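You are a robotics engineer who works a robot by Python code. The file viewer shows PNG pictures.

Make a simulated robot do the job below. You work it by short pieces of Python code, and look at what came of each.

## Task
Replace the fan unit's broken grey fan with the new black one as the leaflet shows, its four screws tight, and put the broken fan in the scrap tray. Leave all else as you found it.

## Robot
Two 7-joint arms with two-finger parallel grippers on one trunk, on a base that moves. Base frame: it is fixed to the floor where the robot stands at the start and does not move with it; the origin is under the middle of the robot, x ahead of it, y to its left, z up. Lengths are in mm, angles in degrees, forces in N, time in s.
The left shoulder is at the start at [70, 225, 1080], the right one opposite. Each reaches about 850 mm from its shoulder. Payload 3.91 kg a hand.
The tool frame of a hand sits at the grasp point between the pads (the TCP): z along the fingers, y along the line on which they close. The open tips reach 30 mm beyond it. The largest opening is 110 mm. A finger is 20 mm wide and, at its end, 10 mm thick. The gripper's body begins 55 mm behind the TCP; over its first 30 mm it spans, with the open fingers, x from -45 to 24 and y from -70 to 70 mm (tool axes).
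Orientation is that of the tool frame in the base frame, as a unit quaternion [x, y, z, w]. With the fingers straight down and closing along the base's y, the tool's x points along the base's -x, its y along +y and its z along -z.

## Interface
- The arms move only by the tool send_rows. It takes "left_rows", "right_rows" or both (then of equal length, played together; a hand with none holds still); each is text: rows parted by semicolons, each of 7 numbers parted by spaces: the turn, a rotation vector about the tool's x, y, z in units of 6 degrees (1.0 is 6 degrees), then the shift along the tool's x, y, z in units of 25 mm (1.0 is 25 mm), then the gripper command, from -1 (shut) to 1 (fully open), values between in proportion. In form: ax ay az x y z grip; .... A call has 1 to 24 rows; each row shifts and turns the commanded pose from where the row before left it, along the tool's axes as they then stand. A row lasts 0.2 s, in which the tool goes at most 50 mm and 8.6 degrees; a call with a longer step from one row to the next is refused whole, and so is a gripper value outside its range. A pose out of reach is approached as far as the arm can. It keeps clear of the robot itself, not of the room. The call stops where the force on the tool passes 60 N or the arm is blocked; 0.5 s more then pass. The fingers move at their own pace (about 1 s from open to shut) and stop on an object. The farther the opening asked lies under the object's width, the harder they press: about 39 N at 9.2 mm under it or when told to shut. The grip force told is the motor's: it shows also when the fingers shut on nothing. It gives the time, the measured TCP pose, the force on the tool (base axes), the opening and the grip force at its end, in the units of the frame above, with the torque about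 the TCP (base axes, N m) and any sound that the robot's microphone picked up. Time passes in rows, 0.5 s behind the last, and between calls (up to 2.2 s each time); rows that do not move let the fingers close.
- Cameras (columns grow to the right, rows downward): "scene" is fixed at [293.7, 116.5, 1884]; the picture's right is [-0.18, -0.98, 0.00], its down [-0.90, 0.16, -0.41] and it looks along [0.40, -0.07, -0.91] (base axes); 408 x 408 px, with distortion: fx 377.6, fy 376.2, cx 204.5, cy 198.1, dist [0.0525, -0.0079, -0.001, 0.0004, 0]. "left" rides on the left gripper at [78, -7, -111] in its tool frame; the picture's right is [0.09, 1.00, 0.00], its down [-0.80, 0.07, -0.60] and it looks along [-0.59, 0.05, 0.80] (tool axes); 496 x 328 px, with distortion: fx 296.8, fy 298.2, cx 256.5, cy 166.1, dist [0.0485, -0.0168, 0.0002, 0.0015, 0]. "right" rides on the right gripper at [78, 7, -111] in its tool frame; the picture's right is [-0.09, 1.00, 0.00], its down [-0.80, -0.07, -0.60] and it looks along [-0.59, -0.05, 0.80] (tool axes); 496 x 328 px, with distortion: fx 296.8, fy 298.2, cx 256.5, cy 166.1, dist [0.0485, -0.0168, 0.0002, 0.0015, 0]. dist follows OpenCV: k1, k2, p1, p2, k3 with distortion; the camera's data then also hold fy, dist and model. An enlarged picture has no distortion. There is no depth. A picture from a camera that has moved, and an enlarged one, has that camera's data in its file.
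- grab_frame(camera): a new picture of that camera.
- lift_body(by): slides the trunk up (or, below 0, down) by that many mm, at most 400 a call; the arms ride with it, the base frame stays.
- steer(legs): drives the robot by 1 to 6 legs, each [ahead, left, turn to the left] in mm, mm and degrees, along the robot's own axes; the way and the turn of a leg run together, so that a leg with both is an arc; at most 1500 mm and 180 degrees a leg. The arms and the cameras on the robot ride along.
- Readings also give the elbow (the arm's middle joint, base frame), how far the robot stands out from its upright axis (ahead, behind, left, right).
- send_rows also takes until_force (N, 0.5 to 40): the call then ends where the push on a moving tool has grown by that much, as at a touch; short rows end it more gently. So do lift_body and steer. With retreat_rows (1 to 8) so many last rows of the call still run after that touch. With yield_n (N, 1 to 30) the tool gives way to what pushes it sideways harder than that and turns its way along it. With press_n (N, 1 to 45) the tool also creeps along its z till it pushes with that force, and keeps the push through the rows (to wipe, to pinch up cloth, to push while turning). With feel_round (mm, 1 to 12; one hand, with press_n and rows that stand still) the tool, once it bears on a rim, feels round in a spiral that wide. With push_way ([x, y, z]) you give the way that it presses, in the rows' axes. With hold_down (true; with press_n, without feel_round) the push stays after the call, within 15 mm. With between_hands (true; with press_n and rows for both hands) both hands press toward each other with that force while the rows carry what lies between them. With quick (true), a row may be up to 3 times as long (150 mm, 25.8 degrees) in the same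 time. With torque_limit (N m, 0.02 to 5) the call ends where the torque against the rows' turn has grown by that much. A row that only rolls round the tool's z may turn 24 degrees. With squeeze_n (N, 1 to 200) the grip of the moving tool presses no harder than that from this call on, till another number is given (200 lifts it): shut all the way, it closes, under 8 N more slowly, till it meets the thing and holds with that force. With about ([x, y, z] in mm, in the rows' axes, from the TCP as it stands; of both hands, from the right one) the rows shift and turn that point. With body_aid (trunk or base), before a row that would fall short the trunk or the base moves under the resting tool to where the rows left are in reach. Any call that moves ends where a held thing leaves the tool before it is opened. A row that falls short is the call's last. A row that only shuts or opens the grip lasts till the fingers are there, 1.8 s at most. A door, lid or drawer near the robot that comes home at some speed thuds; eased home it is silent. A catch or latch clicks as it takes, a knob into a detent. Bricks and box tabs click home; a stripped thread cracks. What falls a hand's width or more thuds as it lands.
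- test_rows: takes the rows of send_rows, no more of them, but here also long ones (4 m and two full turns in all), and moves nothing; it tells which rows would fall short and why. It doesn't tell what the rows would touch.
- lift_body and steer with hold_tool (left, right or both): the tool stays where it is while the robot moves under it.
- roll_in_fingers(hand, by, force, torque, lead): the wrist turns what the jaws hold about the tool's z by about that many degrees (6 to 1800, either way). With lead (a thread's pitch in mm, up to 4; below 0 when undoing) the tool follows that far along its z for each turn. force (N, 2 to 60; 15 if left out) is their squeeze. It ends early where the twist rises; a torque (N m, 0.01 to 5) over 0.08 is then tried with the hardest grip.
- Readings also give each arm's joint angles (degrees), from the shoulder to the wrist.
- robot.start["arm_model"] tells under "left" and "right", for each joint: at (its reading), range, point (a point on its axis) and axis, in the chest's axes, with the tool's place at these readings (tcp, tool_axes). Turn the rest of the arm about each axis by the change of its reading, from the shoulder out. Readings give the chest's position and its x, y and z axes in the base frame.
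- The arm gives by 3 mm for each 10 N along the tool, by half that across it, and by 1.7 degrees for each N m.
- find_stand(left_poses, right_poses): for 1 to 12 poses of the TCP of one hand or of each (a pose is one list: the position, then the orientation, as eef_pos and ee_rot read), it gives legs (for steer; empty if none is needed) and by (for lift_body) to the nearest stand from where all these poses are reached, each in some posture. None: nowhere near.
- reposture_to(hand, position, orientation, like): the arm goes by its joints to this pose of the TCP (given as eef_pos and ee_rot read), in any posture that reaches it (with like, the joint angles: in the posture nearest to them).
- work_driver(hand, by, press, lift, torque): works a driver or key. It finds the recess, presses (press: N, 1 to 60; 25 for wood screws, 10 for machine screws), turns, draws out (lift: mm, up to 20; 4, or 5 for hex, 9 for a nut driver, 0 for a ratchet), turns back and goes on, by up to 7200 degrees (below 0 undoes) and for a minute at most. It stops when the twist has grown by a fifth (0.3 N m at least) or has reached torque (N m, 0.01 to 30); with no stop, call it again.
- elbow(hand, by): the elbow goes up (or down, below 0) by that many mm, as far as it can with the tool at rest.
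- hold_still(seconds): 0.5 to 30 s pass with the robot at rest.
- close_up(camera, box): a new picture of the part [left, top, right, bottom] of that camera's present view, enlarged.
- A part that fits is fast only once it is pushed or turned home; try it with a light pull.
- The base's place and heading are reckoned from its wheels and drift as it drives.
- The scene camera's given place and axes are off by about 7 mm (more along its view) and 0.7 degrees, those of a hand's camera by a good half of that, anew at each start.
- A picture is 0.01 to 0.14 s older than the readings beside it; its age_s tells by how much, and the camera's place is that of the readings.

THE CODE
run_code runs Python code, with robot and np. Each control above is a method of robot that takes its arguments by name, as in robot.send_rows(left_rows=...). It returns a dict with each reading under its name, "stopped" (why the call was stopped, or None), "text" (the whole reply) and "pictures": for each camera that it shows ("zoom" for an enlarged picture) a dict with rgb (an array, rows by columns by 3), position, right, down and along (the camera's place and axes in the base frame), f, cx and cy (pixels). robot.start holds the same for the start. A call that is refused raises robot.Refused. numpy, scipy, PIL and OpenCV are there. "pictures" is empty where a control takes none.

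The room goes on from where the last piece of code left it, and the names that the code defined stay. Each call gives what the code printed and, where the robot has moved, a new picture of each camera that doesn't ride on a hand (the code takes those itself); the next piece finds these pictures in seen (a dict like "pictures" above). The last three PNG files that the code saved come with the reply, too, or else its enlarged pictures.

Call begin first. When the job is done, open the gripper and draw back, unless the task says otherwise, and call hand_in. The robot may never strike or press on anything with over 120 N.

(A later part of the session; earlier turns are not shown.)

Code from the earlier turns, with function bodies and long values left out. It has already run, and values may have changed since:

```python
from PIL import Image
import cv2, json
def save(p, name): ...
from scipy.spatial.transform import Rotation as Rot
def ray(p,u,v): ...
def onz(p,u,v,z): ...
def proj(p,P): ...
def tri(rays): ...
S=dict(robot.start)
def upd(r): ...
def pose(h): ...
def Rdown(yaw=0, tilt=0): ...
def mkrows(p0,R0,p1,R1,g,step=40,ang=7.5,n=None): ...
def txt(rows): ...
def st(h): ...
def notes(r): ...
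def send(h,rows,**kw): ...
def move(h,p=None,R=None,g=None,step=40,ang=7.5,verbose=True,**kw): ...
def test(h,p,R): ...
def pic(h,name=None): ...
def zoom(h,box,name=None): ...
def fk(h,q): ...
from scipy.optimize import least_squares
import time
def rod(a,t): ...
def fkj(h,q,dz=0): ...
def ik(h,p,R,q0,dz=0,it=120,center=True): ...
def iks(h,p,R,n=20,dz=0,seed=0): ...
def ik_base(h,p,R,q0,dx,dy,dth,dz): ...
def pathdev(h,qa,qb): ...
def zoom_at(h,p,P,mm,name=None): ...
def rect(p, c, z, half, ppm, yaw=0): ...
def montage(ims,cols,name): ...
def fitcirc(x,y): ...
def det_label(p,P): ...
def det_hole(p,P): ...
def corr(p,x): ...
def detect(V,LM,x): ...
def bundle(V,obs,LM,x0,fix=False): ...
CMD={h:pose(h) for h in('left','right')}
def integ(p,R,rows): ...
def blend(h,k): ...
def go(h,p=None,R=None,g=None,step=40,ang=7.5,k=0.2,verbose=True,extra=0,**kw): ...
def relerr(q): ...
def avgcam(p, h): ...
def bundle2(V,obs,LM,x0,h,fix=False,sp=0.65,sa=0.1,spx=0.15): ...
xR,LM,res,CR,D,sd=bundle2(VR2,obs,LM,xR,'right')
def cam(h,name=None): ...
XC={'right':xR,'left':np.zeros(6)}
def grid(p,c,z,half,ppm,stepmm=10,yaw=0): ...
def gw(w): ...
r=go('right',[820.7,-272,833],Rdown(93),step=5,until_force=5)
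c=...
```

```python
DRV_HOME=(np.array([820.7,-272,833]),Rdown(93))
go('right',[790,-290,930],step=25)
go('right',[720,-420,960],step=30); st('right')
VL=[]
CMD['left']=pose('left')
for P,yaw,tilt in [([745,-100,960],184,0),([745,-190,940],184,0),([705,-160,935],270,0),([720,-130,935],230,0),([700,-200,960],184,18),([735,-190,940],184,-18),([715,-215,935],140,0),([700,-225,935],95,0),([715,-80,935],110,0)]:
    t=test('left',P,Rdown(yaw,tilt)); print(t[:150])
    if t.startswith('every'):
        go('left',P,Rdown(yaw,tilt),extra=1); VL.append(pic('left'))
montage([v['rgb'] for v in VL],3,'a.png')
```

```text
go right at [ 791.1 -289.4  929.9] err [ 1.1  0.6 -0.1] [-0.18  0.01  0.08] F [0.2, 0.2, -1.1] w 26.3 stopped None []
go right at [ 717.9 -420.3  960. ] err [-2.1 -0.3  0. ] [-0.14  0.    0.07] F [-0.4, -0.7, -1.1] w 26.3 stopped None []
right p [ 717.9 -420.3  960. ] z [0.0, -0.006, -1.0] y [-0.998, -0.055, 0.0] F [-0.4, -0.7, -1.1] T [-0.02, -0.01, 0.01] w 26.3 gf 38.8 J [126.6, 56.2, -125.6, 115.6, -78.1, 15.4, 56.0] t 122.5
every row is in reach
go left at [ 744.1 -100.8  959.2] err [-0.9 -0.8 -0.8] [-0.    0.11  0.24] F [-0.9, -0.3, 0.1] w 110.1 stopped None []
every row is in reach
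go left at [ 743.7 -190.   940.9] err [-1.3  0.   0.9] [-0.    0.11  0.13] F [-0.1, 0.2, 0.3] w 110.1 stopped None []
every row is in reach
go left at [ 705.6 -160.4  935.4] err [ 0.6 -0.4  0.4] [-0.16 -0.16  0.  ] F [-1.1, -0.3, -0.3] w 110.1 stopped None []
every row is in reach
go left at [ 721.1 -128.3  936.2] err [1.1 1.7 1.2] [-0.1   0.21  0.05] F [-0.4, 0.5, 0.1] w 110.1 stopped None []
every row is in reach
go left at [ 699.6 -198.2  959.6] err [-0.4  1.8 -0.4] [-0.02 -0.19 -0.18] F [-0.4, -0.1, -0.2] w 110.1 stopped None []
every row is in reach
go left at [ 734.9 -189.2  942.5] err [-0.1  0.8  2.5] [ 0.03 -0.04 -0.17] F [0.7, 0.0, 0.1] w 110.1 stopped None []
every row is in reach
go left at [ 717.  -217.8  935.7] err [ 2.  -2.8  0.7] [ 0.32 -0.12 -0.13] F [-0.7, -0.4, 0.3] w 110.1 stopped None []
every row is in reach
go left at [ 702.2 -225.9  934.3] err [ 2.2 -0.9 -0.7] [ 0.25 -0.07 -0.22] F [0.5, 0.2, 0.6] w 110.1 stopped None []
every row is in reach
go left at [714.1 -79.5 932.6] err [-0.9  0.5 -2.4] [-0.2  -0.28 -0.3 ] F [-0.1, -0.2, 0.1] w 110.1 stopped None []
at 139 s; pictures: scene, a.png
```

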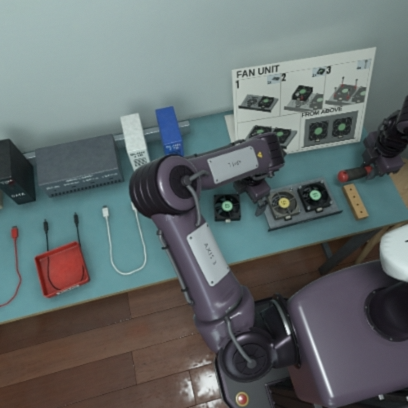

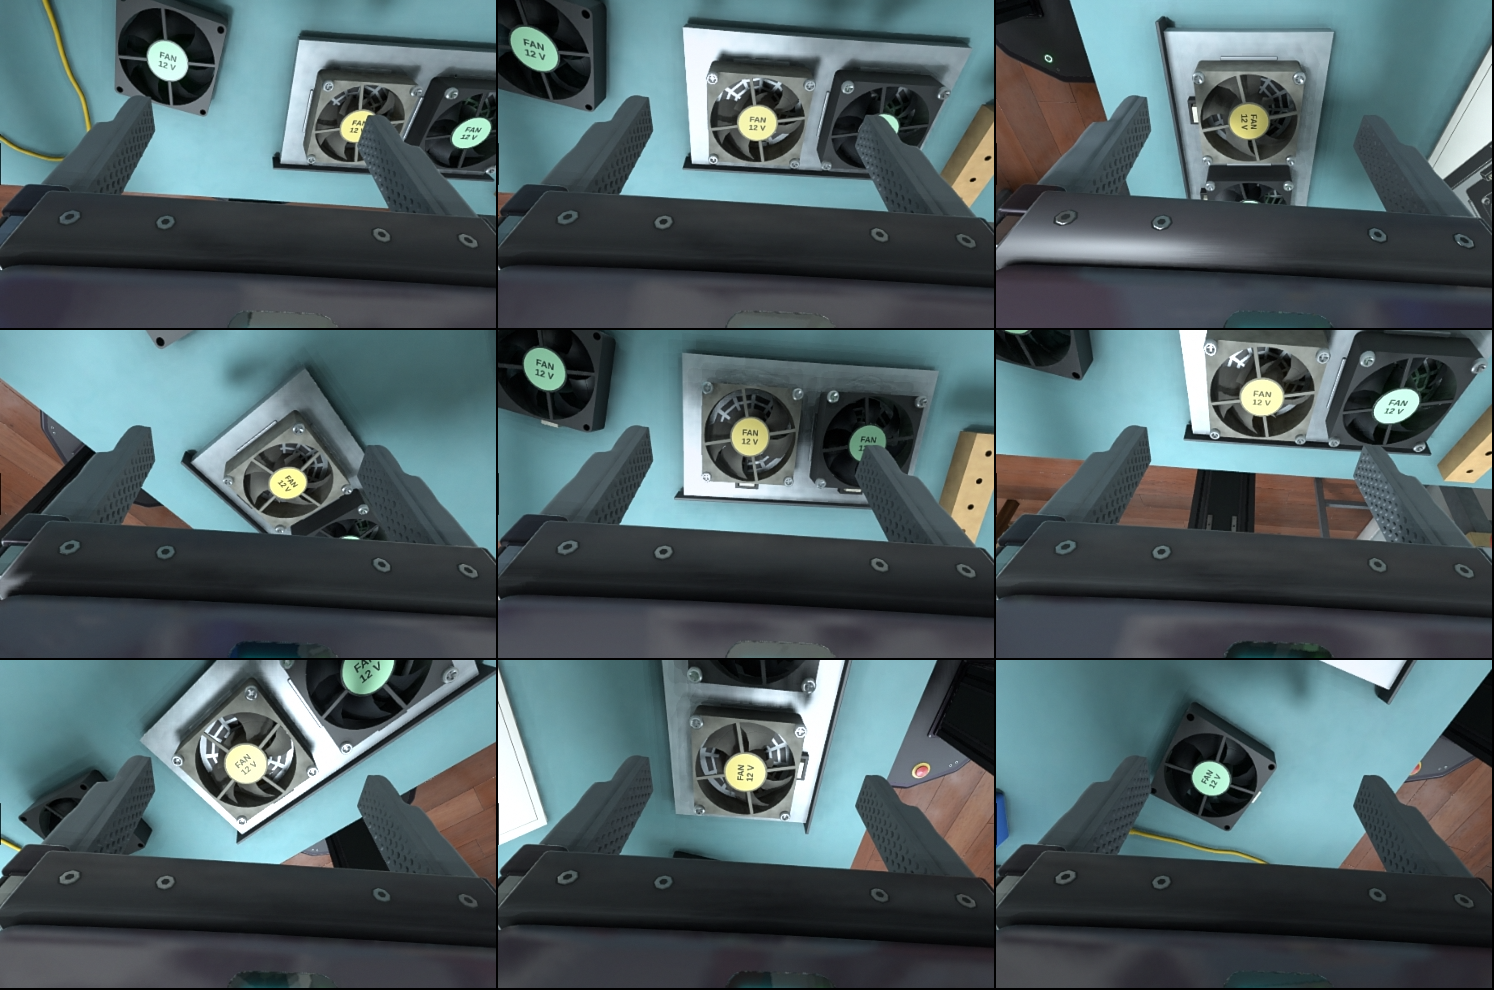

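```python
xL=np.zeros(6)
for it in range(2):
    obs=detect(VL,LM,xL); xL,_,res,CL,D,sd=bundle2(VL,obs,LM,xL,'left',fix=True)
print(xL,sd,res.std(0),len(obs)); print(D); print(np.abs(res).max(1))
XC['left']=xL
go('left',[690,0,1000],Rdown(184))
def handover(c,tR,yaw=94):
    RR=Rdown(yaw,tR)
    pR=np.array(c,float); pL=pR+RR.apply([-46,0,18])
    RL=RR*Rot.from_matrix(np.array([[0,0,1],[0,-1,0],[1,0,0]]).T)
    return pR,RR,pL,RL
for c,t in [([700,-250,1020],-45),([700,-250,1020],-30),([700,-250,1020],-60),([700,-200,1020],-45)]:
    pR,RR,pL,RL=handover(c,t)
    print(c,t,'zL',RL.as_matrix()[:,2],'xL',RL.as_matrix()[:,0])
    for h,p,R in(('right',pR,RR),('left',pL,RL),('left',pL-RL.apply([0,0,110]),RL)):
        q,e,m,el=ik(h,p,R,S[h+'_joint angles']); print('   ',h,np.round(q),'e%.0f m%.0f'%(e,m),np.round(el))
```

```text
[-3.01  1.55  2.05 -0.25  0.56  0.15] [0.38 0.65 0.38 0.15 0.07 0.06] [0.05 0.04] 19
[[-0.25  0.08  0.05 -0.01 -0.04  0.02]
 [-0.71 -0.11 -0.33  0.01  0.    0.02]
 [-0.55 -0.57 -0.09  0.05 -0.05 -0.01]
 [-0.07  0.2   0.02 -0.02 -0.01  0.  ]
 [ 0.21  0.32  0.18 -0.04  0.1  -0.05]
 [ 0.42 -0.39  0.13  0.04 -0.04  0.02]
 [ 0.2   0.24  0.06 -0.02  0.02  0.  ]
 [ 0.82  0.12  0.04 -0.01  0.07  0.01]
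 [-0.14  0.1  -0.   -0.01 -0.01 -0.  ]]
[0.01 0.01 0.09 0.03 0.03 0.05 0.02 0.01 0.05 0.02 0.07 0.15 0.06 0.02 0.04 0.06 0.01 0.03 0.01]
go left at [ 690.1    0.1 1000.5] err [0.1 0.1 0.5] [-0.    0.11  0.13] F [-0.4, -0.5, -0.6] w 110.1 stopped None []
[700, -250, 1020] -45 zL [ 0.05 -0.71 -0.71] xL [-0.05  0.71 -0.71]
    right [ 96.  66. -91. 120. -52.  28.  66.] e0 m24 [ 515. -656. 1195.]
    left [ 96.  39. -88. 114. -48.  16.  84.] e0 m30 [ 552.  239. 1207.]
    left [110.  52. -89. 117. -52.  32.  85.] e0 m27 [ 493.  286. 1247.]
[700, -250, 1020] -30 zL [ 0.06 -0.86 -0.5 ] xL [-0.03  0.5  -0.87]
    right [ 112.   56. -102.  119.  -60.   26.   73.] e0 m24 [ 545. -625. 1246.]
    left [ 80.  47. -81. 117. -37.  15.  74.] e0 m27 [ 522.  270. 1144.]
    left [ 89.  64. -81. 121. -40.  31.  75.] e0 m23 [ 451.  319. 1180.]
[700, -250, 1020] -60 zL [ 0.03 -0.5  -0.87] xL [-0.06  0.86 -0.5 ]
    right [ 84.  72. -86. 120. -38.  34.  63.] e0 m24 [ 485. -672. 1169.]
    left [113.  27. -98. 109. -54.  22.  92.] e0 m30 [ 567.  187. 1286.]
    left [128.  36. -99. 109. -57.  38.  91.] e0 m27 [ 514.  221. 1334.]
[700, -200, 1020] -45 zL [ 0.05 -0.71 -0.71] xL [-0.05  0.71 -0.71]
    right [ 95.  57. -90. 119. -50.  23.  72.] e0 m25 [ 550. -630. 1196.]
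    left [ 97.  48. -88. 117. -50.  20.  79.] e0 m27 [ 520.  272. 1205.]
    left [112.  60. -91. 117. -55.  37.  78.] e0 m27 [ 460.  307. 1242.]
at 142 s; pictures: scene
```

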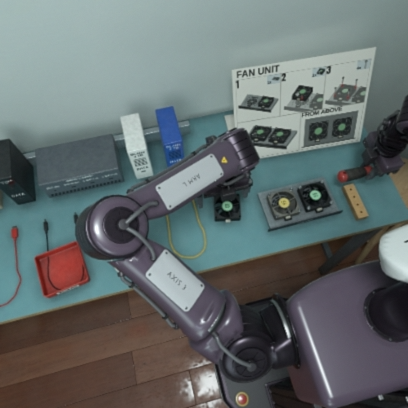

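```python
print(test('right',[690,-300,980],Rdown(184)))
go('right',[690,-300,980],Rdown(184))
print(test('left',[700,-110,990],Rdown(274,-55)))
go('left',[700,-60,990],Rdown(274))
go('left',[710,-150,950],Rdown(274,-58),extra=1); st('left'); st('right')
c=cam('left','a.png')
```

```text
every row is in reach
go right at [ 688.5 -300.7  980.7] err [-1.5 -0.7  0.7] [ 0.23  0.01 -0.1 ] F [0.3, -0.1, -1.0] w 26.3 stopped None []
every row is in reach
go left at [700.5 -59.1 989.8] err [ 0.5  0.9 -0.2] [-0.08  0.08  0.3 ] F [-0.7, -0.3, 0.2] w 110.1 stopped None []
go left at [ 708.  -148.9  950.5] err [-2.   1.1  0.5] [ 0.05  0.06 -0.05] F [-0.7, -0.8, 0.4] w 110.1 stopped None []
left p [ 708.  -148.9  950.5] z [0.058, -0.846, -0.531] y [0.998, 0.069, -0.001] F [-0.7, -0.8, 0.4] T [0.0, 0.01, 0.04] w 110.1 gf 0.1 J [92.7, 51.6, -109.3, 114.0, -21.0, 21.0, 68.8] t 151.4
right p [ 687.7 -301.1  981.8] z [-0.0, 0.004, -1.0] y [0.066, -0.998, -0.004] F [-0.2, -0.8, -0.9] T [0.03, 0.0, 0.05] w 26.3 gf 38.7 J [129.3, 37.7, -121.8, 120.8, -69.0, 22.8, -10.8] t 151.4
at 151 s; pictures: scene, a.png
```

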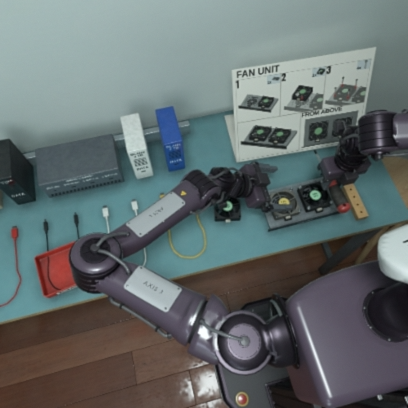

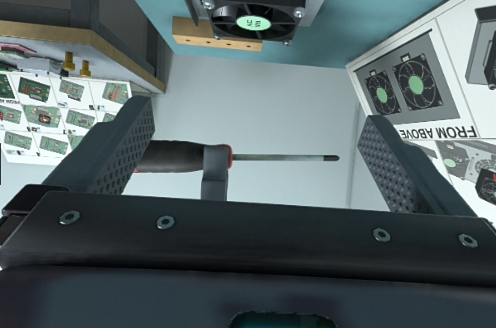

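```python
def rectplane(p,o,eu,ev,ur,vr,ppm,tick=10):
    u=np.arange(ur[0],ur[1],1/ppm); v=np.arange(vr[0],vr[1],1/ppm); U,V=np.meshgrid(u,v)
    q=o+U[...,None]*eu+V[...,None]*ev-p['position']
    x=q@p['right']/(q@p['along']); y=q@p['down']/(q@p['along'])
    if p.get('dist') is not None:
        k1,k2,p1,p2,k3=p['dist']; r2=x*x+y*y; s=1+k1*r2+k2*r2**2
        x,y=x*s+2*p1*x*y+p2*(r2+2*x*x),y*s+p1*(r2+2*y*y)+2*p2*x*y
    im=cv2.remap(np.asarray(p['rgb']).astype(np.uint8),(p['cx']+p['f']*x).astype('f4'),(p['cy']+p.get('fy',p['f'])*y).astype('f4'),cv2.INTER_CUBIC)
    if tick:
        for a in np.arange(np.ceil(ur[0]/tick)*tick,ur[1],tick):
            i=int(round((a-ur[0])*ppm)); cv2.putText(im,'%g'%a,(i-8,10),0,.33,(255,255,0),1)
            for b in np.arange(np.ceil(vr[0]/tick)*tick,vr[1],tick):
                j=int(round((b-vr[0])*ppm)); cv2.circle(im,(i,j),1,(255,0,255),-1)
        for b in np.arange(np.ceil(vr[0]/tick)*tick,vr[1],tick):
            cv2.putText(im,'%g'%b,(0,int(round((b-vr[0])*ppm))+4),0,.33,(255,255,0),1)
    return im
def czoom(h,box,name=None): return corr(avgcam(zoom(h,box,name),h),XC[h])
go('left',[680,-150,950],extra=1)
z=czoom('left',[150,90,400,230])
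t,R=CMD['right']; M=R.as_matrix()
Image.fromarray(rectplane(z,t,M[:,0],M[:,2],(-100,130),(-20,50),6)).save('a.png')
```

```text
go left at [ 679.3 -150.8  948.2] err [-0.7 -0.8 -1.8] [-0.    0.01 -0.11] F [0.3, 0.5, 0.4] w 110.1 stopped None []
at 152 s; pictures: scene, a.png
```

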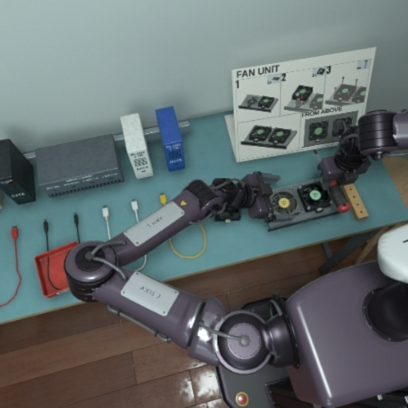

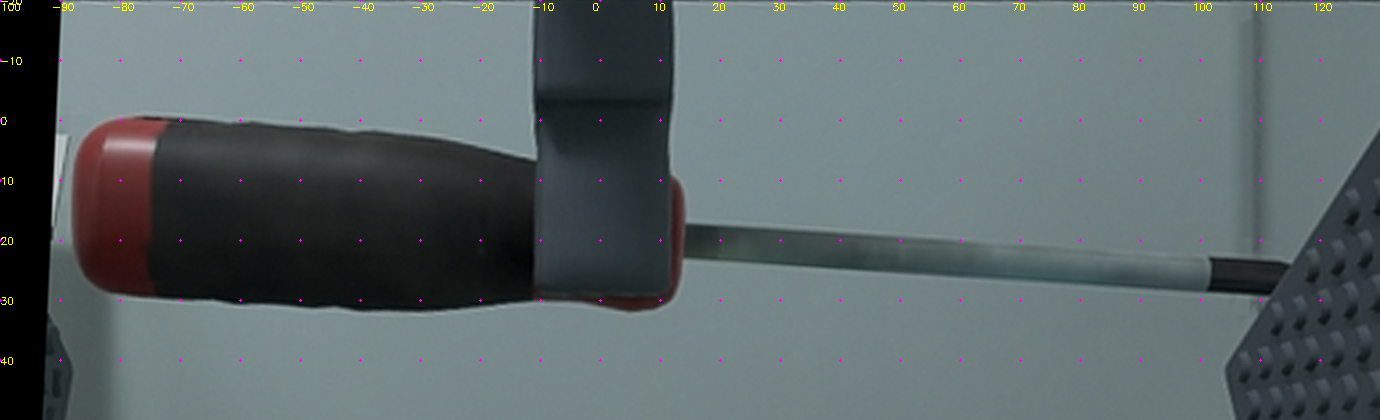

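```python
def handover(pR,RR,back=0):
    a=np.radians(3.6); zl=np.array([np.cos(a),0,np.sin(a)]); 
    xl=np.array([0,-1.,0]); yl=np.cross(zl,xl)
    RL=RR*Rot.from_matrix(np.array([xl,yl,zl]).T)
    return np.array(pR,float)+RR.apply(np.array([-46,0,16.2])-back*zl),RL
HP=np.array([700,-240,1000.]); HR=Rdown(94,-45)
for b in(0,100):
    pL,RL=handover(HP,HR,b); q,e,m,el=ik('left',pL,RL,S['left_joint angles']); print(pL,RL.as_matrix().T,np.round(q),e,m)
go('left',[690,-60,1020],Rdown(230,-20))
pL,RL=handover(HP,HR,110)
print(test('left',pL,RL)); go('left',pL,RL,g=gw(60)); st('left')
go('right',[700,-300,1000],Rdown(94))
print(test('right',HP,HR)); go('right',HP,HR,extra=1); st('right')
c=cam('left','a.png'); cr=cam('right','b.png')
```

```text
[ 696.93 -196.13 1021.07] [[ 1.    0.07  0.  ]
 [ 0.05 -0.75  0.66]
 [ 0.05 -0.66 -0.75]] [ 99.  39. -93. 114. -48.  16.  -6.] 3.410605131648481e-13 30.23111260478511
[ 692.32 -130.16 1096.08] [[ 1.    0.07  0.  ]
 [ 0.05 -0.75  0.66]
 [ 0.05 -0.66 -0.75]] [111.  50. -92. 117. -53.  30.  -6.] 2.3437142008433856e-13 27.313701728412383
go left at [ 691.2  -60.4 1021.6] err [ 1.2 -0.4  1.6] [ 0.16  0.02 -0.06] F [-0.5, 0.6, 0.1] w 110.1 stopped None []
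every row is in reach
go left at [ 691.3 -121.7 1104.4] err [-0.56  1.86  0.82] [-0.23  0.19  0.09] F [-0.7, 0.1, -0.3] w 60.4 stopped None []
left p [ 691.3 -121.7 1104.4] z [0.045, -0.663, -0.748] y [0.056, -0.746, 0.664] F [-0.7, 0.1, -0.3] T [0.02, 0.05, 0.0] w 60.4 gf 0.0 J [128.7, 49.7, -111.9, 119.0, -38.9, 34.8, 0.0] t 156.7
go right at [ 699.  -299.4  999.2] err [-1.   0.6 -0.8] [ 0.07  0.25 -0.11] F [-0.3, 0.0, -0.7] w 26.3 stopped None []
every row is in reach
go right at [ 698.3 -239.5  999.8] err [-1.7  0.5 -0.2] [ 0.34 -0.11 -0.11] F [-1.0, -1.3, -1.0] w 26.3 stopped None []
right p [ 698.3 -239.5  999.8] z [-0.047, 0.71, -0.703] y [-0.998, -0.068, -0.002] F [-1.0, -1.3, -1.0] T [0.0, 0.0, -0.01] w 26.3 gf 39.5 J [113.6, 63.3, -115.3, 121.9, -38.6, 27.5, 70.2] t 161.0
at 161 s; pictures: scene, a.png, b.png
```

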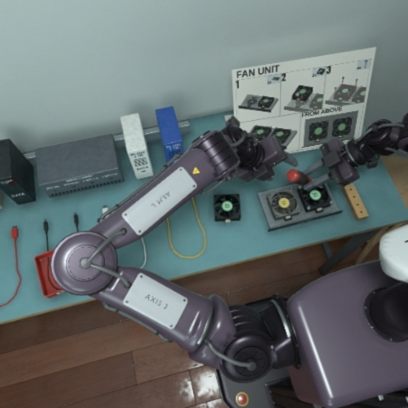

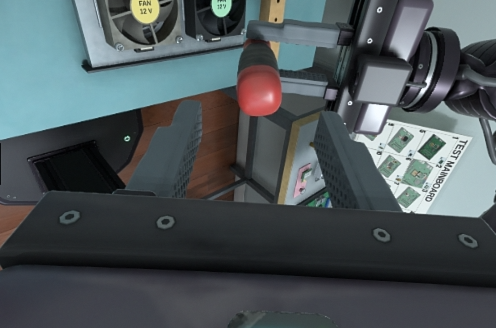

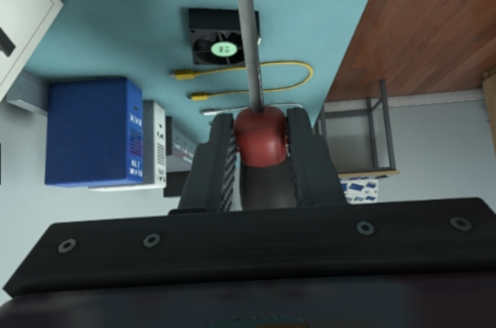

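```python
z=czoom('left',[180,10,340,130]); t,R=CMD['left']; M=R.as_matrix()
a=rectplane(z,t,M[:,1],-M[:,2],(-40,40),(-240,-40),4)
zr=czoom('right',[170,0,350,210]); t,R=CMD['right']; M=R.as_matrix()
b=rectplane(zr,t+M[:,2]*20,M[:,1],-(M[:,0]+0.063*M[:,2]),(-40,40),(-65,35),8)
montage([a,b,z['rgb']],3,'a.png')
```

```text
at 161 s; pictures: a.png
```

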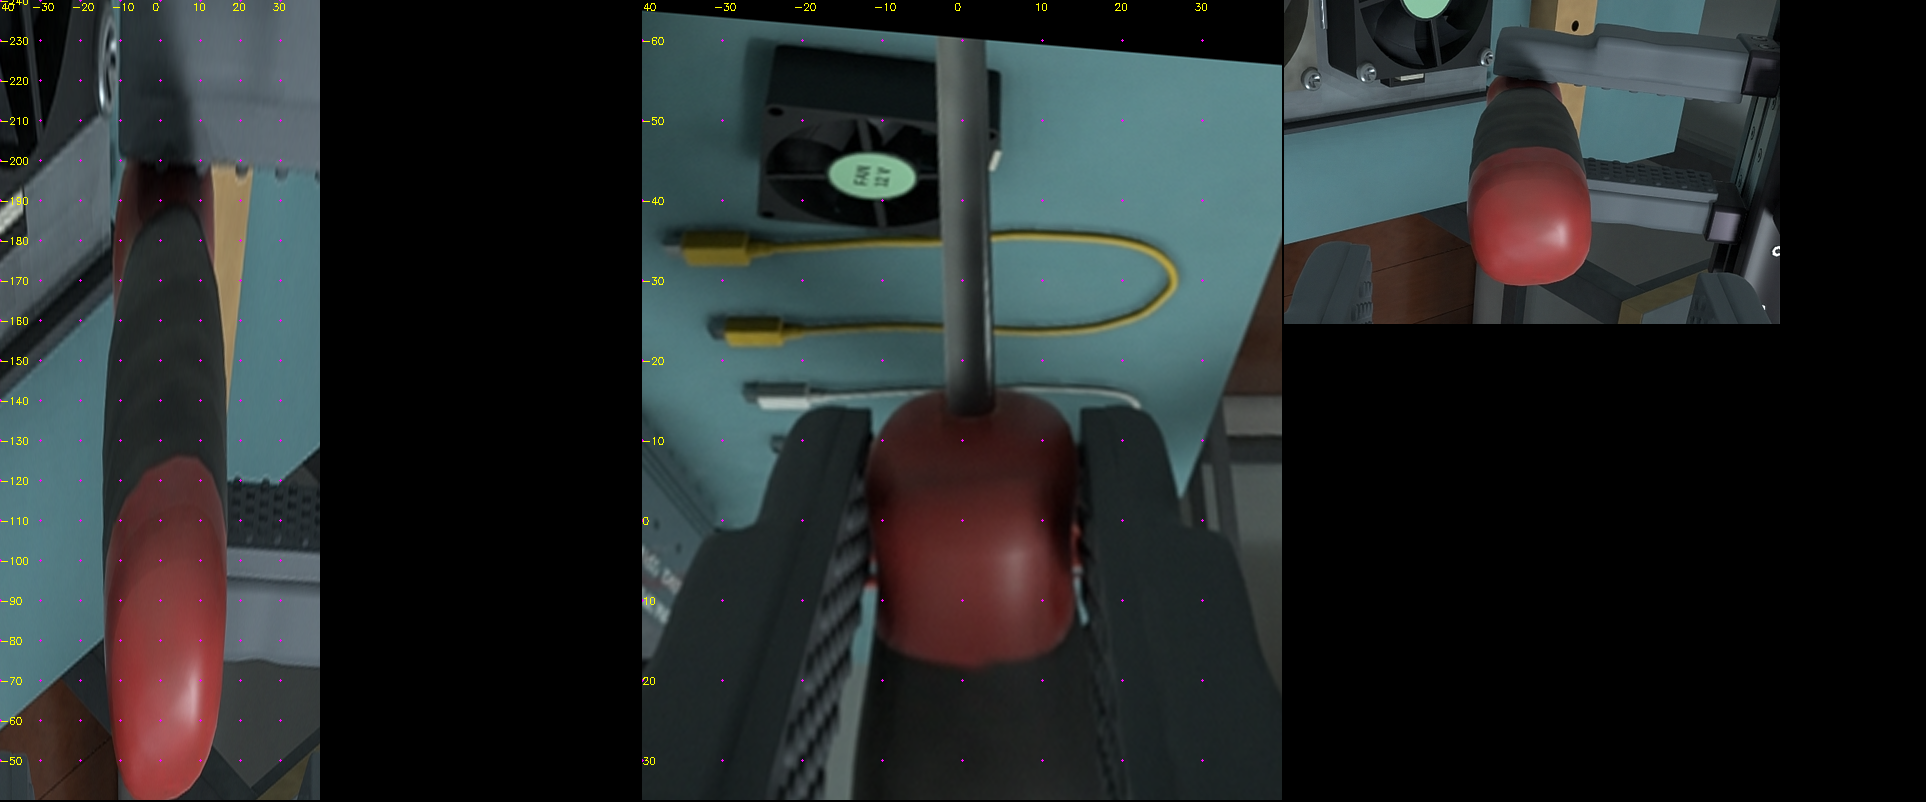

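```python
def handover(pR,RR,back=0):
    zl=np.array([1,-0.018,0.063]); zl/=np.linalg.norm(zl)
    xl=np.array([0,-1.,0]); xl-=zl*(xl@zl); xl/=np.linalg.norm(xl); yl=np.cross(zl,xl)
    RL=RR*Rot.from_matrix(np.array([xl,yl,zl]).T)
    return np.array(pR,float)+RR.apply(np.array([-46,0.6,16.2])-back*zl),RL
pL,RL=handover(*CMD['right'],70); go('left',pL,RL,step=20)
pL,RL=handover(*CMD['right'],0); go('left',pL,RL,step=5,until_force=4,extra=0); st('left'); st('right')
z=czoom('left',[150,30,370,210]); t,R=CMD['left']; M=R.as_matrix()
a=rectplane(z,t,M[:,1],-M[:,2],(-50,50),(-70,40),6)
zr=czoom('right',[170,60,350,210]); 
montage([a,z['rgb'],zr['rgb']],3,'a.png')
```

```text
go left at [ 691.3 -150.8 1073.5] err [-0.22 -0.73 -0.14] [ 0.18  0.19 -0.14] F [0.2, -0.5, 0.0] w 60.4 stopped None []
go left at [ 697.9 -197.1 1022.1] err [ 1.9  -1.01  1.02] [ 0.18  0.19 -0.14] F [0.2, -0.1, 0.5] w 60.4 stopped None []
left p [ 697.9 -197.1 1022.1] z [0.06, -0.655, -0.753] y [0.052, -0.751, 0.658] F [0.2, -0.1, 0.5] T [0.0, -0.03, 0.0] w 60.4 gf 0.1 J [118.1, 35.8, -114.5, 116.7, -29.9, 19.1, 2.7] t 166.0
right p [ 698.5 -239.3 1000.8] z [-0.047, 0.708, -0.705] y [-0.998, -0.068, -0.002] F [0.7, -0.4, -0.7] T [-0.02, -0.03, 0.0] w 26.3 gf 39.0 J [113.7, 63.1, -115.2, 121.9, -38.8, 27.5, 70.4] t 166.0
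at 166 s; pictures: scene, a.png
```

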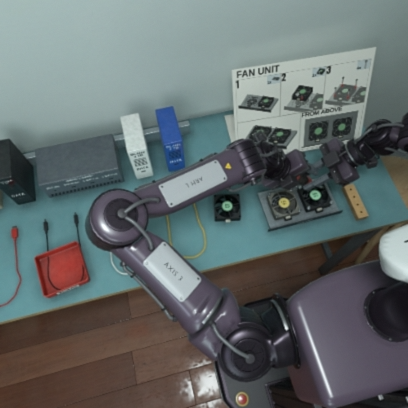

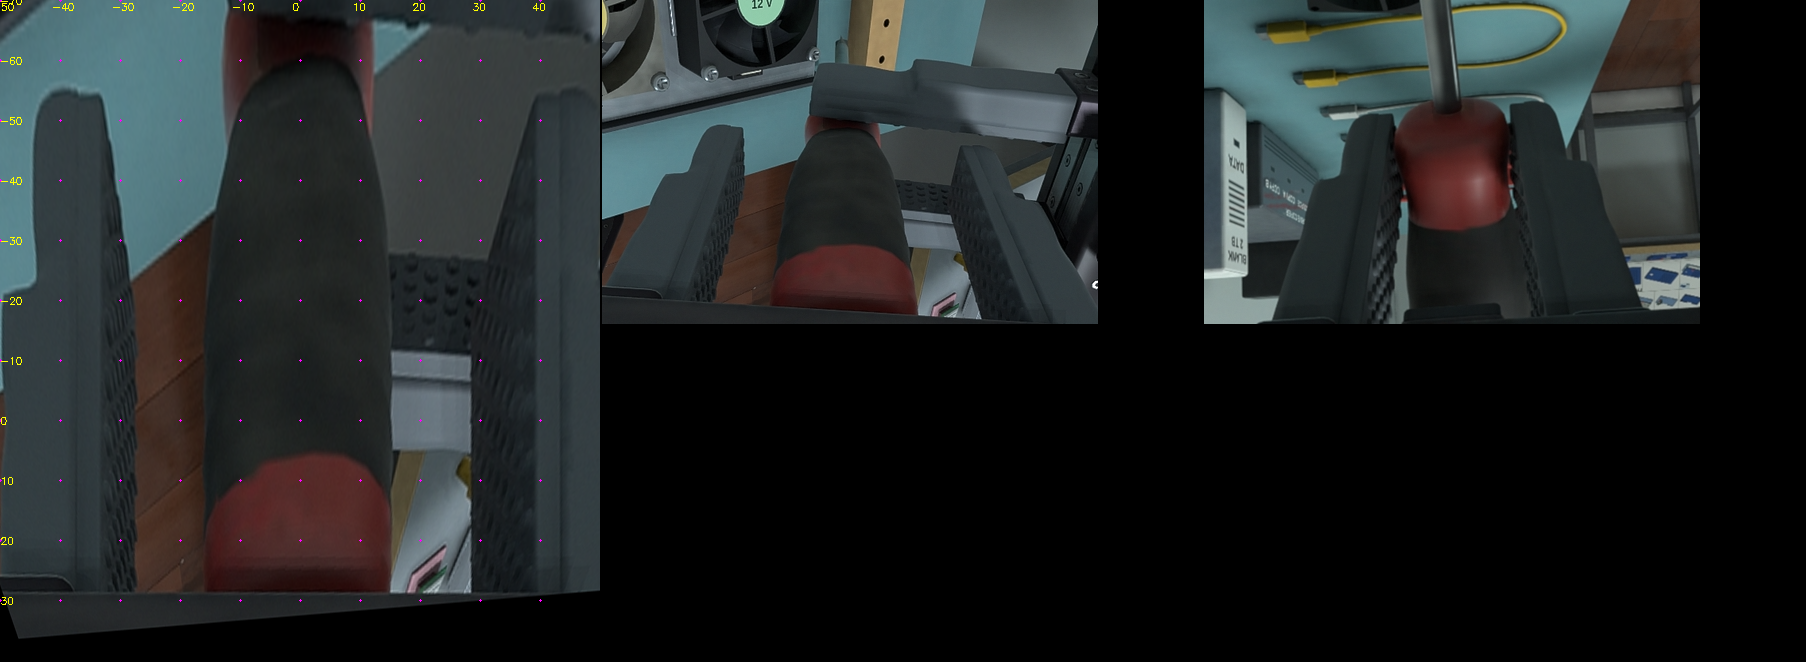

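```python
t,R=CMD['left']; go('left',t+R.apply([0,-1.5,0]),k=0)
go('left',g=-1,extra=1,k=0); st('left'); st('right')
if 25<S['left_gripper_width']<34:
    REL=(CMD['right'][1].inv().apply(CMD['left'][0]-CMD['right'][0]),CMD['right'][1].inv()*CMD['left'][1]); HO=dict(CMD)
    go('right',g=gw(56),extra=1,k=0)
    t,R=CMD['right']; go('right',t+R.apply([0,0,-70]),step=15); st('left')
    c=cam('left','a.png'); c=cam('right','b.png')
```

```text
go left at [ 696.1 -194.4 1021.9] err [-0.2   0.77  1.6 ] [ 0.15  0.04 -0.07] F [0.3, 0.3, -0.6] w 60.4 stopped None []
go left at [ 695.7 -194.5 1021.9] err [-0.6   0.67  1.6 ] [ 0.12 -0.11 -0.13] F [0.1, -0.2, 0.2] w 28.9 stopped None []
left p [ 695.7 -194.5 1021.9] z [0.063, -0.656, -0.752] y [0.049, -0.751, 0.658] F [0.1, -0.2, 0.2] T [0.02, 0.09, 0.02] w 28.9 gf 38.8 J [118.2, 36.3, -114.6, 117.3, -30.0, 18.8, 2.4] t 167.6
right p [ 698.5 -239.1 1000.9] z [-0.048, 0.708, -0.705] y [-0.998, -0.071, -0.003] F [0.1, 1.7, -0.9] T [-0.05, -0.05, 0.03] w 26.2 gf 39.2 J [113.7, 63.1, -115.2, 122.0, -38.7, 27.3, 70.4] t 167.6
go right at [ 698.5 -238.9 1000.9] err [-1.16  1.    0.94] [ 0.23 -0.2  -0.04] F [0.3, -0.8, -0.2] w 56.1 stopped None []
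go right at [ 702.1 -288.2 1049. ] err [-0.98  1.14 -0.4 ] [ 0.23 -0.2  -0.04] F [-0.1, 0.2, 0.1] w 56.1 stopped None []
left p [ 695.6 -196.4 1021.7] z [0.065, -0.655, -0.752] y [0.048, -0.751, 0.658] F [-0.5, -0.4, -0.8] T [0.04, 0.02, -0.03] w 28.9 gf 39.0 J [118.2, 36.2, -114.5, 117.3, -30.0, 18.7, 2.4] t 170.9
at 171 s; pictures: scene, a.png, b.png
```

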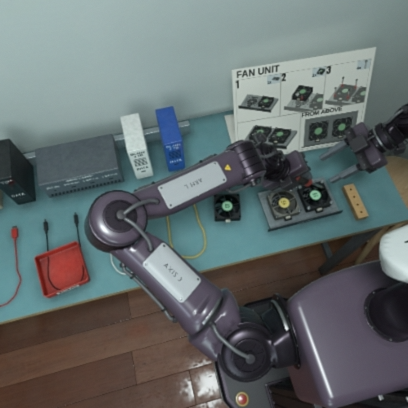

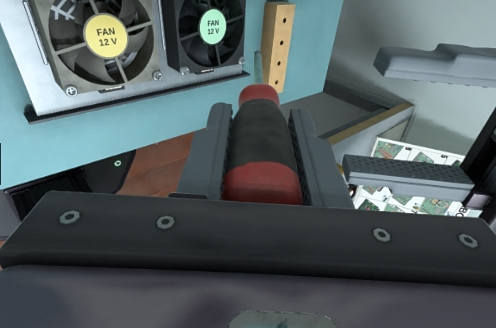

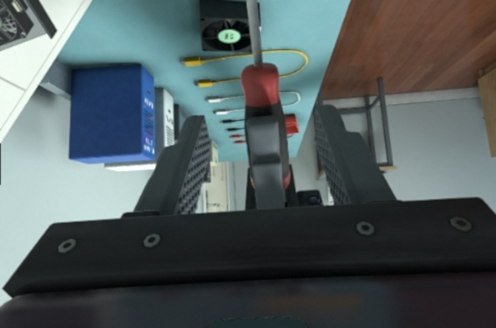

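```python
go('right',[705,-380,1020],Rdown(94,-35),g=1)
go('left',[705,-150,1060],Rdown(184)); st('left')
OBS=(np.array([705,-335,905.]),Rdown(94,-33))
print(test('right',*OBS)); go('right',*OBS,step=25); st('right')
go('left',[705,-197,1040],Rdown(184),extra=1)
cl=cam('left','a.png'); cr=cam('right','b.png')
```

```text
go right at [ 701.3 -378.2 1020. ] err [-3.7  1.8  0. ] [ 0.07  0.17 -0.21] F [-0.1, 0.0, 0.5] w 109.6 stopped None []
go left at [ 704.6 -150.3 1059.2] err [-0.4 -0.3 -0.8] [ 0.12 -0.23  0.24] F [-0.2, -0.3, -1.2] w 28.9 stopped None []
left p [ 704.6 -150.3 1059.2] z [0.004, 0.002, -1.0] y [0.074, -0.997, -0.002] F [-0.2, -0.3, -1.2] T [0.02, -0.01, -0.05] w 28.9 gf 38.3 J [137.6, 8.7, -118.5, 100.8, -61.2, 42.1, 1.0] t 174.2
every row is in reach
go right at [ 705.1 -334.7  906.3] err [0.1 0.3 1.3] [ 0.05 -0.1  -0.23] F [0.6, -0.2, -0.1] w 109.6 stopped None []
right p [ 705.1 -334.7  906.3] z [-0.034, 0.544, -0.838] y [-0.998, -0.066, -0.002] F [0.6, -0.2, -0.1] T [0.01, -0.01, -0.02] w 109.6 gf 0.1 J [110.8, 67.6, -123.7, 116.9, -47.9, 21.9, 52.5] t 175.7
go left at [ 707.1 -196.9 1040.2] err [2.1 0.1 0.2] [-0.23 -0.12  0.24] F [0.6, -0.1, -1.4] w 28.9 stopped None []
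at 177 s; pictures: scene, a.png, b.png
```

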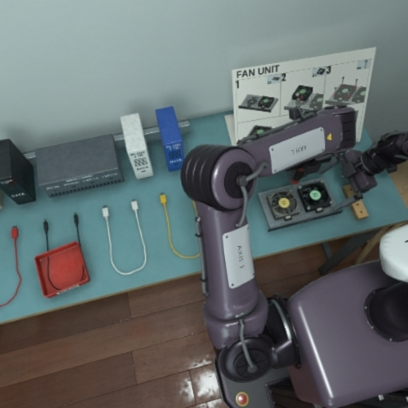

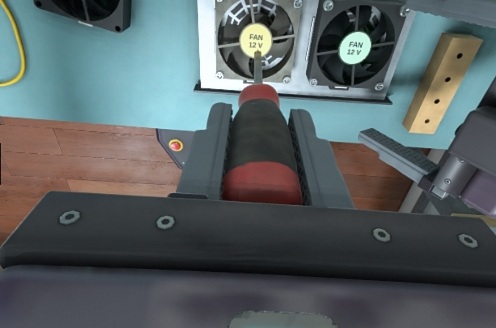

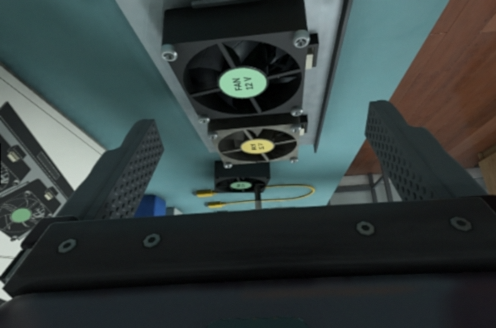

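```python
OBS=(np.array([705,-325,935.]),Rdown(94,-43))
go('right',*OBS,step=25,extra=1)
def pcorr(q,h):
    # small pose fix of picture q from label landmarks seen in it
    ob=[]
    for k in USE:
        d=(det_hole if k[0]=='B' else det_label)(q,LM[k])
        if d is not None: ob.append((k,d[0]))
    def f(x):
        c=corr(q,x); return np.r_[np.concatenate([proj(c,LM[k])-uv for k,uv in ob])/.12 if ob else [],x[:3]/.7,x[3:]/.12]
    x=least_squares(f,np.zeros(6)).x
    return x,[k for k,_ in ob]
USE=['Y','G','N','B0','B1','B2','B3']
class View:
    def __init__(s,h):
        s.h=h; c=cam(h); s.x,s.used=pcorr(c,h); s.c=corr(c,s.x)
    def z(s,P,mm=30):
        p=zoom_at(s.h,s.c,P,mm); p=dict(p)
        for k in('position','right','down','along'): p[k]=s.c[k]
        return p
ims=[]
for yaw in(184,274,94):
    if yaw==94: go('left',[705,-197,1030],Rdown(184),verbose=False)
    go('left',[705,-197,1030],Rdown(yaw),extra=1)
    v=View('right'); t,R=CMD['left']; print(v.used,v.x,t)
    z=v.z([705,-197,900],110)
    ims.append(rectplane(z,np.array([705,-197,0.]),np.array([1,0,0.]),np.array([0,0,-1.]),(-25,25),(-945,-845),8,5))
montage(ims,3,'a.png')
go('left',[705,-197,1030],Rdown(184),extra=1)
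```

```text
go right at [ 704.5 -325.6  937.7] err [-0.5 -0.6  2.7] [ 0.1   0.13 -0.12] F [0.0, -0.3, -0.6] w 109.6 stopped None []
go left at [ 706.  -197.4 1030.3] err [ 1.  -0.4  0.3] [-0.11 -0.12  0.24] F [-0.3, -0.4, -0.7] w 28.9 stopped None []
['Y'] [ 0.38 -1.15 -0.31  0.18  0.05  0.02] [ 705.2  -197.08 1030.06]
go left at [ 704.7 -197.8 1029.9] err [-0.3 -0.8 -0.1] [ 0.01 -0.16 -0.11] F [-0.6, 0.0, -1.4] w 28.9 stopped None []
['Y'] [ 0.47 -1.1  -0.29  0.17  0.07  0.02] [ 704.94 -197.16 1029.98]
go left at [ 704.  -197.2 1031.2] err [-1.  -0.2  1.2] [0.08 0.08 0.05] F [0.1, 0.4, 0.4] w 28.9 stopped None []
['Y'] [ 0.36 -1.02 -0.27  0.16  0.05  0.02] [ 704.8  -197.04 1030.24]
go left at [ 704.3 -197.1 1031.7] err [-0.7 -0.1  1.7] [ 0.22  0.24 -0.1 ] F [-0.7, 0.3, -0.9] w 28.9 stopped None []
at 190 s; pictures: scene, a.png
```

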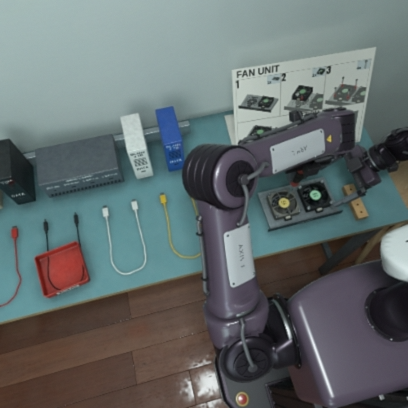

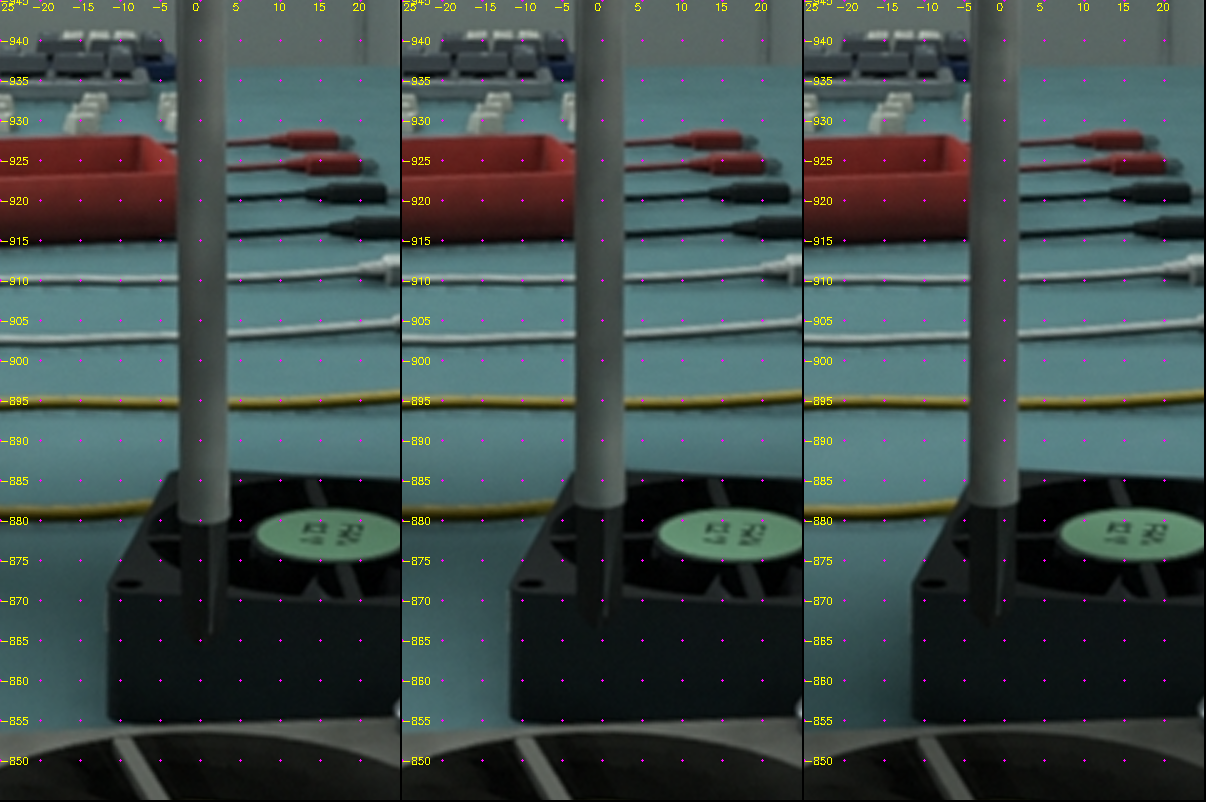

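```python
UY=5.25
def screws():
    Rz=Rot.from_euler('z',UY,degrees=True); c=np.array([LM['Y'][0],LM['Y'][1],840.])
    return {n:c+Rz.apply([a*35.75,b*35.75,0]) for n,(a,b) in dict(NL=(-1,1),FL=(1,1),FR=(1,-1),NR=(-1,-1)).items()}
SC=screws(); print(SC)
TIP=np.array([1.0,0,164.5])
def sideview(v,P,half=12,zr=(-10,25),ppm=14,mm=45):
    z=v.z(np.array(P)+[0,0,(zr[0]+zr[1])/2],mm); d=np.array(P)-z['position']
    eu=np.array([0,1.,0]) if abs(d[0])>abs(d[1]) else np.array([1.,0,0])
    im=rectplane(z,np.array(P,float),eu,np.array([0,0,-1.]),(-half,half),(-zr[1],-zr[0]),ppm,2 if ppm>12 else 5)
    cv2.putText(im,v.h+(' u=+y' if eu[1] else ' u=+x'),(30,30),0,.5,(0,255,255),1); return im
def bright(im,g=0.65): return (255*(im/255.)**g).astype(np.uint8)
def tipcheck(P):
    vl=View('left'); vr=View('right'); print(vl.used,vl.x,vr.used,vr.x)
    zl=vl.z(P,25)
    a=rectplane(zl,np.array(P,float),np.array([0,1.,0]),np.array([1.,0,0]),(-12,12),(-17,18),14,2); cv2.putText(a,'left top: u=+y v=+x',(30,30),0,.5,(0,255,255),1)
    montage([bright(a),bright(sideview(vr,P))],2,'a.png')
def tip_to(P,dz,R=None,**kw):
    R=Rdown(184) if R is None else R
    return go('left',np.array(P)+[0,0,dz]-R.apply(TIP),R,**kw)
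tip_to(SC['NL'],20); tip_to(SC['NL'],7,step=5,extra=1); tipcheck(SC['NL'])
```

```text
{'NL': array([ 665.64, -164.56,  840.  ]), 'FL': array([ 736.84, -158.02,  840.  ]), 'FR': array([ 743.38, -229.22,  840.  ]), 'NR': array([ 672.18, -235.76,  840.  ])}
go left at [ 664.5 -164.8 1024.5] err [-0.14 -0.17  0.  ] [-0.11 -0.23 -0.1 ] F [0.3, 0.5, -0.6] w 28.9 stopped None []
go left at [ 664.5 -165.4 1010.5] err [-0.14 -0.77 -1.  ] [-0.11 -0.23 -0.1 ] F [0.1, 0.3, -1.2] w 28.9 stopped None []
['B3'] [-0.02 -0.26 -0.04  0.05  0.   -0.03] ['Y'] [ 0.06 -0.97 -0.26  0.15  0.01  0.  ]
at 192 s; pictures: scene, a.png
```

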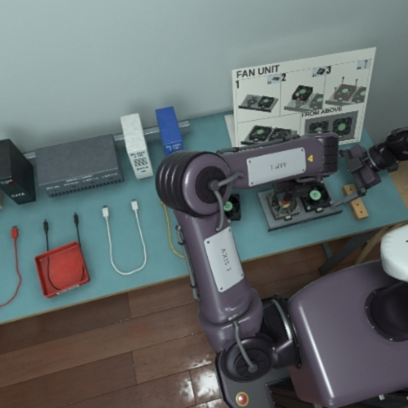

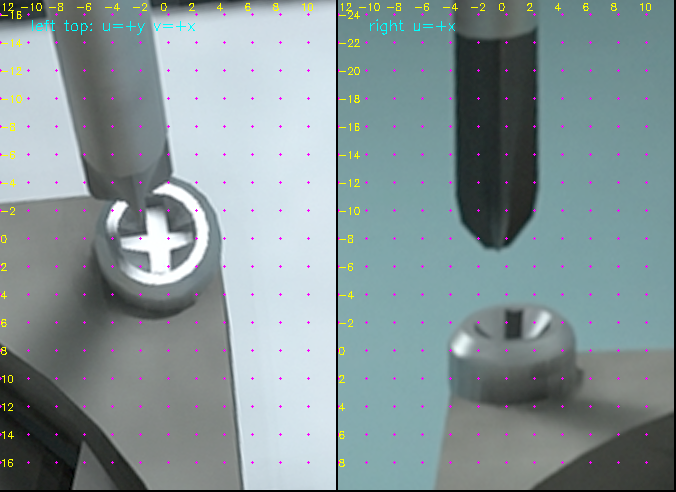

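```python
t,R=CMD['left']; go('left',t+[1.0,1.0,0],k=0)
r=upd(robot.work_driver(hand='left',by=-360,press=10)); print(r['stopped'],notes(r)); st('left'); CMD['left']=pose('left')
tipcheck(SC['NL']); c=cam('right','b.png')
```

```text
go left at [ 666.7 -163.8 1011.1] err [ 1.09 -0.01 -0.2 ] [-0.09 -0.07 -0.08] F [0.1, 0.3, -0.7] w 28.9 stopped None []
Traceback (most recent call last):
  File "code42", line 3, in <module>
    r=upd(robot.work_driver(hand='left',by=-360,press=10)); print(r['stopped'],notes(r)); st('left'); CMD['left']=pose('left')
          ~~~~~~~~~~~~~~~~~^^^^^^^^^^^^^^^^^^^^^^^^^^^^^^
Refused: null is not a number from 0 to 20
at 192 s; pictures: scene
```

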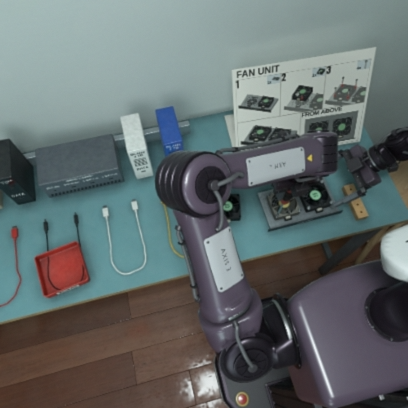

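```python
try:
    r=upd(robot.work_driver(hand='left',by=-360,press=10,lift=4))
except robot.Refused as e:
    print('refused',e); r=upd(robot.work_driver(hand='left',by=-360,press=10,lift=4,torque=1.5))
print(r['stopped'],notes(r)); st('left'); CMD['left']=pose('left')
tipcheck(SC['NL']); c=cam('right','b.png')
```

```text
None turned: -358.0
left p [ 664.9 -163.3 1005.4] z [0.002, 0.0, -1.0] y [0.314, -0.949, 0.0] F [0.2, -0.8, 0.7] T [-0.1, -0.04, 0.0] w 28.9 gf 39.1 J [125.4, 11.3, -109.2, 108.1, -67.8, 29.1, 20.7] t 246.0
['Y', 'G', 'B1', 'B2', 'B3'] [-0.64 -0.25 -0.93  0.07  0.    0.11] ['Y'] [-0.07 -0.65 -0.18  0.1  -0.01 -0.  ]
at 246 s; pictures: scene, a.png, b.png
```

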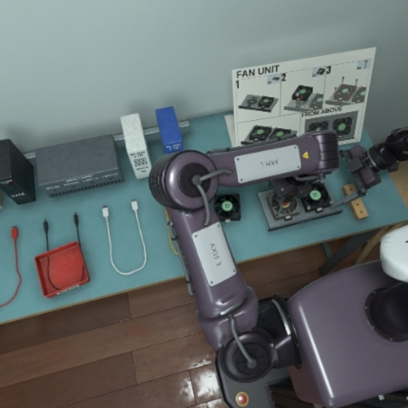

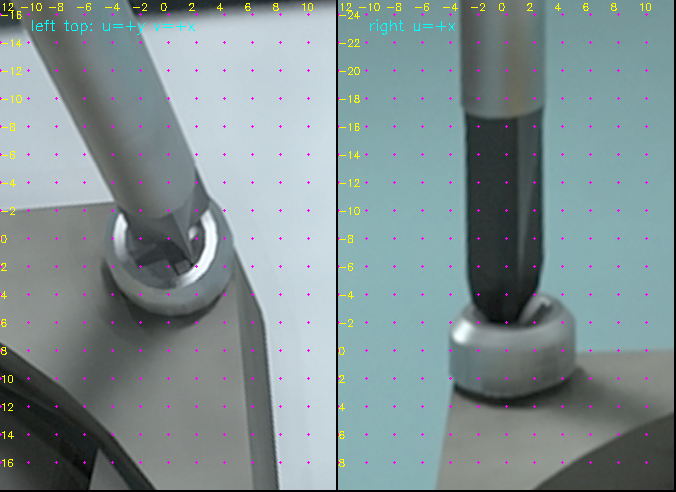

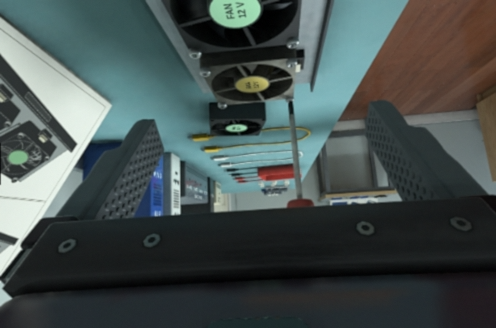

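```python
def wd(by,press=10,lift=4,**kw):
    t0=time.time(); s0=S['time_s']
    r=upd(robot.work_driver(hand='left',by=by,press=press,lift=lift,**kw)); CMD['left']=pose('left')
    print('WD',r['stopped'],'|',notes(r),'| sim %.0f s wall %.0f s'%(S['time_s']-s0,time.time()-t0)); st('left'); return r
r=wd(-2500)
tipcheck(SC['NL'])
```

```text
WD None | turned: -645.0 | sim 50 s wall 83 s
left p [ 665.5 -165.7 1011. ] z [0.0, 0.004, -1.0] y [-0.096, -0.995, -0.004] F [-0.4, 0.1, -0.4] T [0.0, -0.02, 0.03] w 28.9 gf 38.7 J [122.5, 11.9, -105.5, 106.8, -72.6, 27.8, -4.7] t 295.9
[] [0. 0. 0. 0. 0. 0.] ['Y'] [-0.27 -0.66 -0.19  0.1  -0.04 -0.01]
at 296 s; pictures: scene, a.png
```

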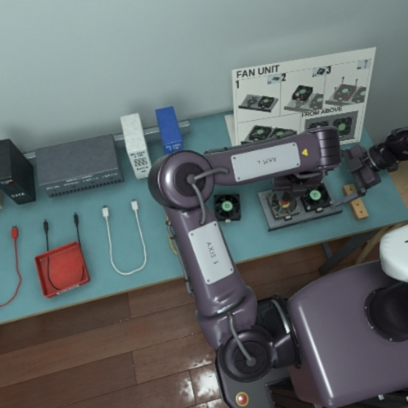

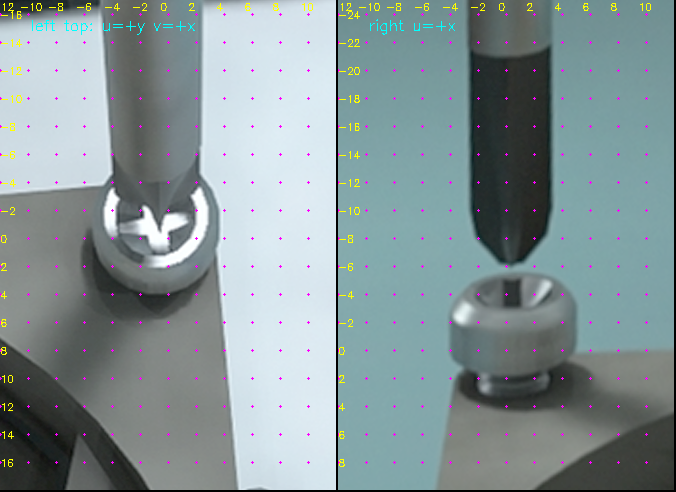

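```python
ims=[]
for i in range(2):
    r=wd(-2500); ims.append(bright(sideview(View('right'),SC['NL'])))
    if r['stopped'] or '\n' in notes(r) or '|' in notes(r): break
montage(ims,3,'a.png')
```

```text
WD None | turned: -1241.0 | sim 54 s wall 82 s
left p [ 665.5 -165.  1012.2] z [-0.004, 0.004, -1.0] y [0.804, 0.595, -0.001] F [0.0, 0.0, -1.1] T [-0.01, 0.0, 0.01] w 28.9 gf 39.5 J [112.9, 13.1, -95.5, 104.4, -84.4, 21.6, 123.6] t 350.1
WD None | turned: -1089.0 | sim 45 s wall 70 s
left p [ 665.8 -165.5 1012.1] z [-0.004, 0.008, -1.0] y [0.938, 0.345, -0.001] F [-0.4, 0.2, -0.3] T [0.03, -0.02, 0.02] w 28.9 gf 38.8 J [112.5, 12.9, -95.2, 104.1, -84.9, 21.2, 107.2] t 395.4
at 395 s; pictures: scene, a.png
```

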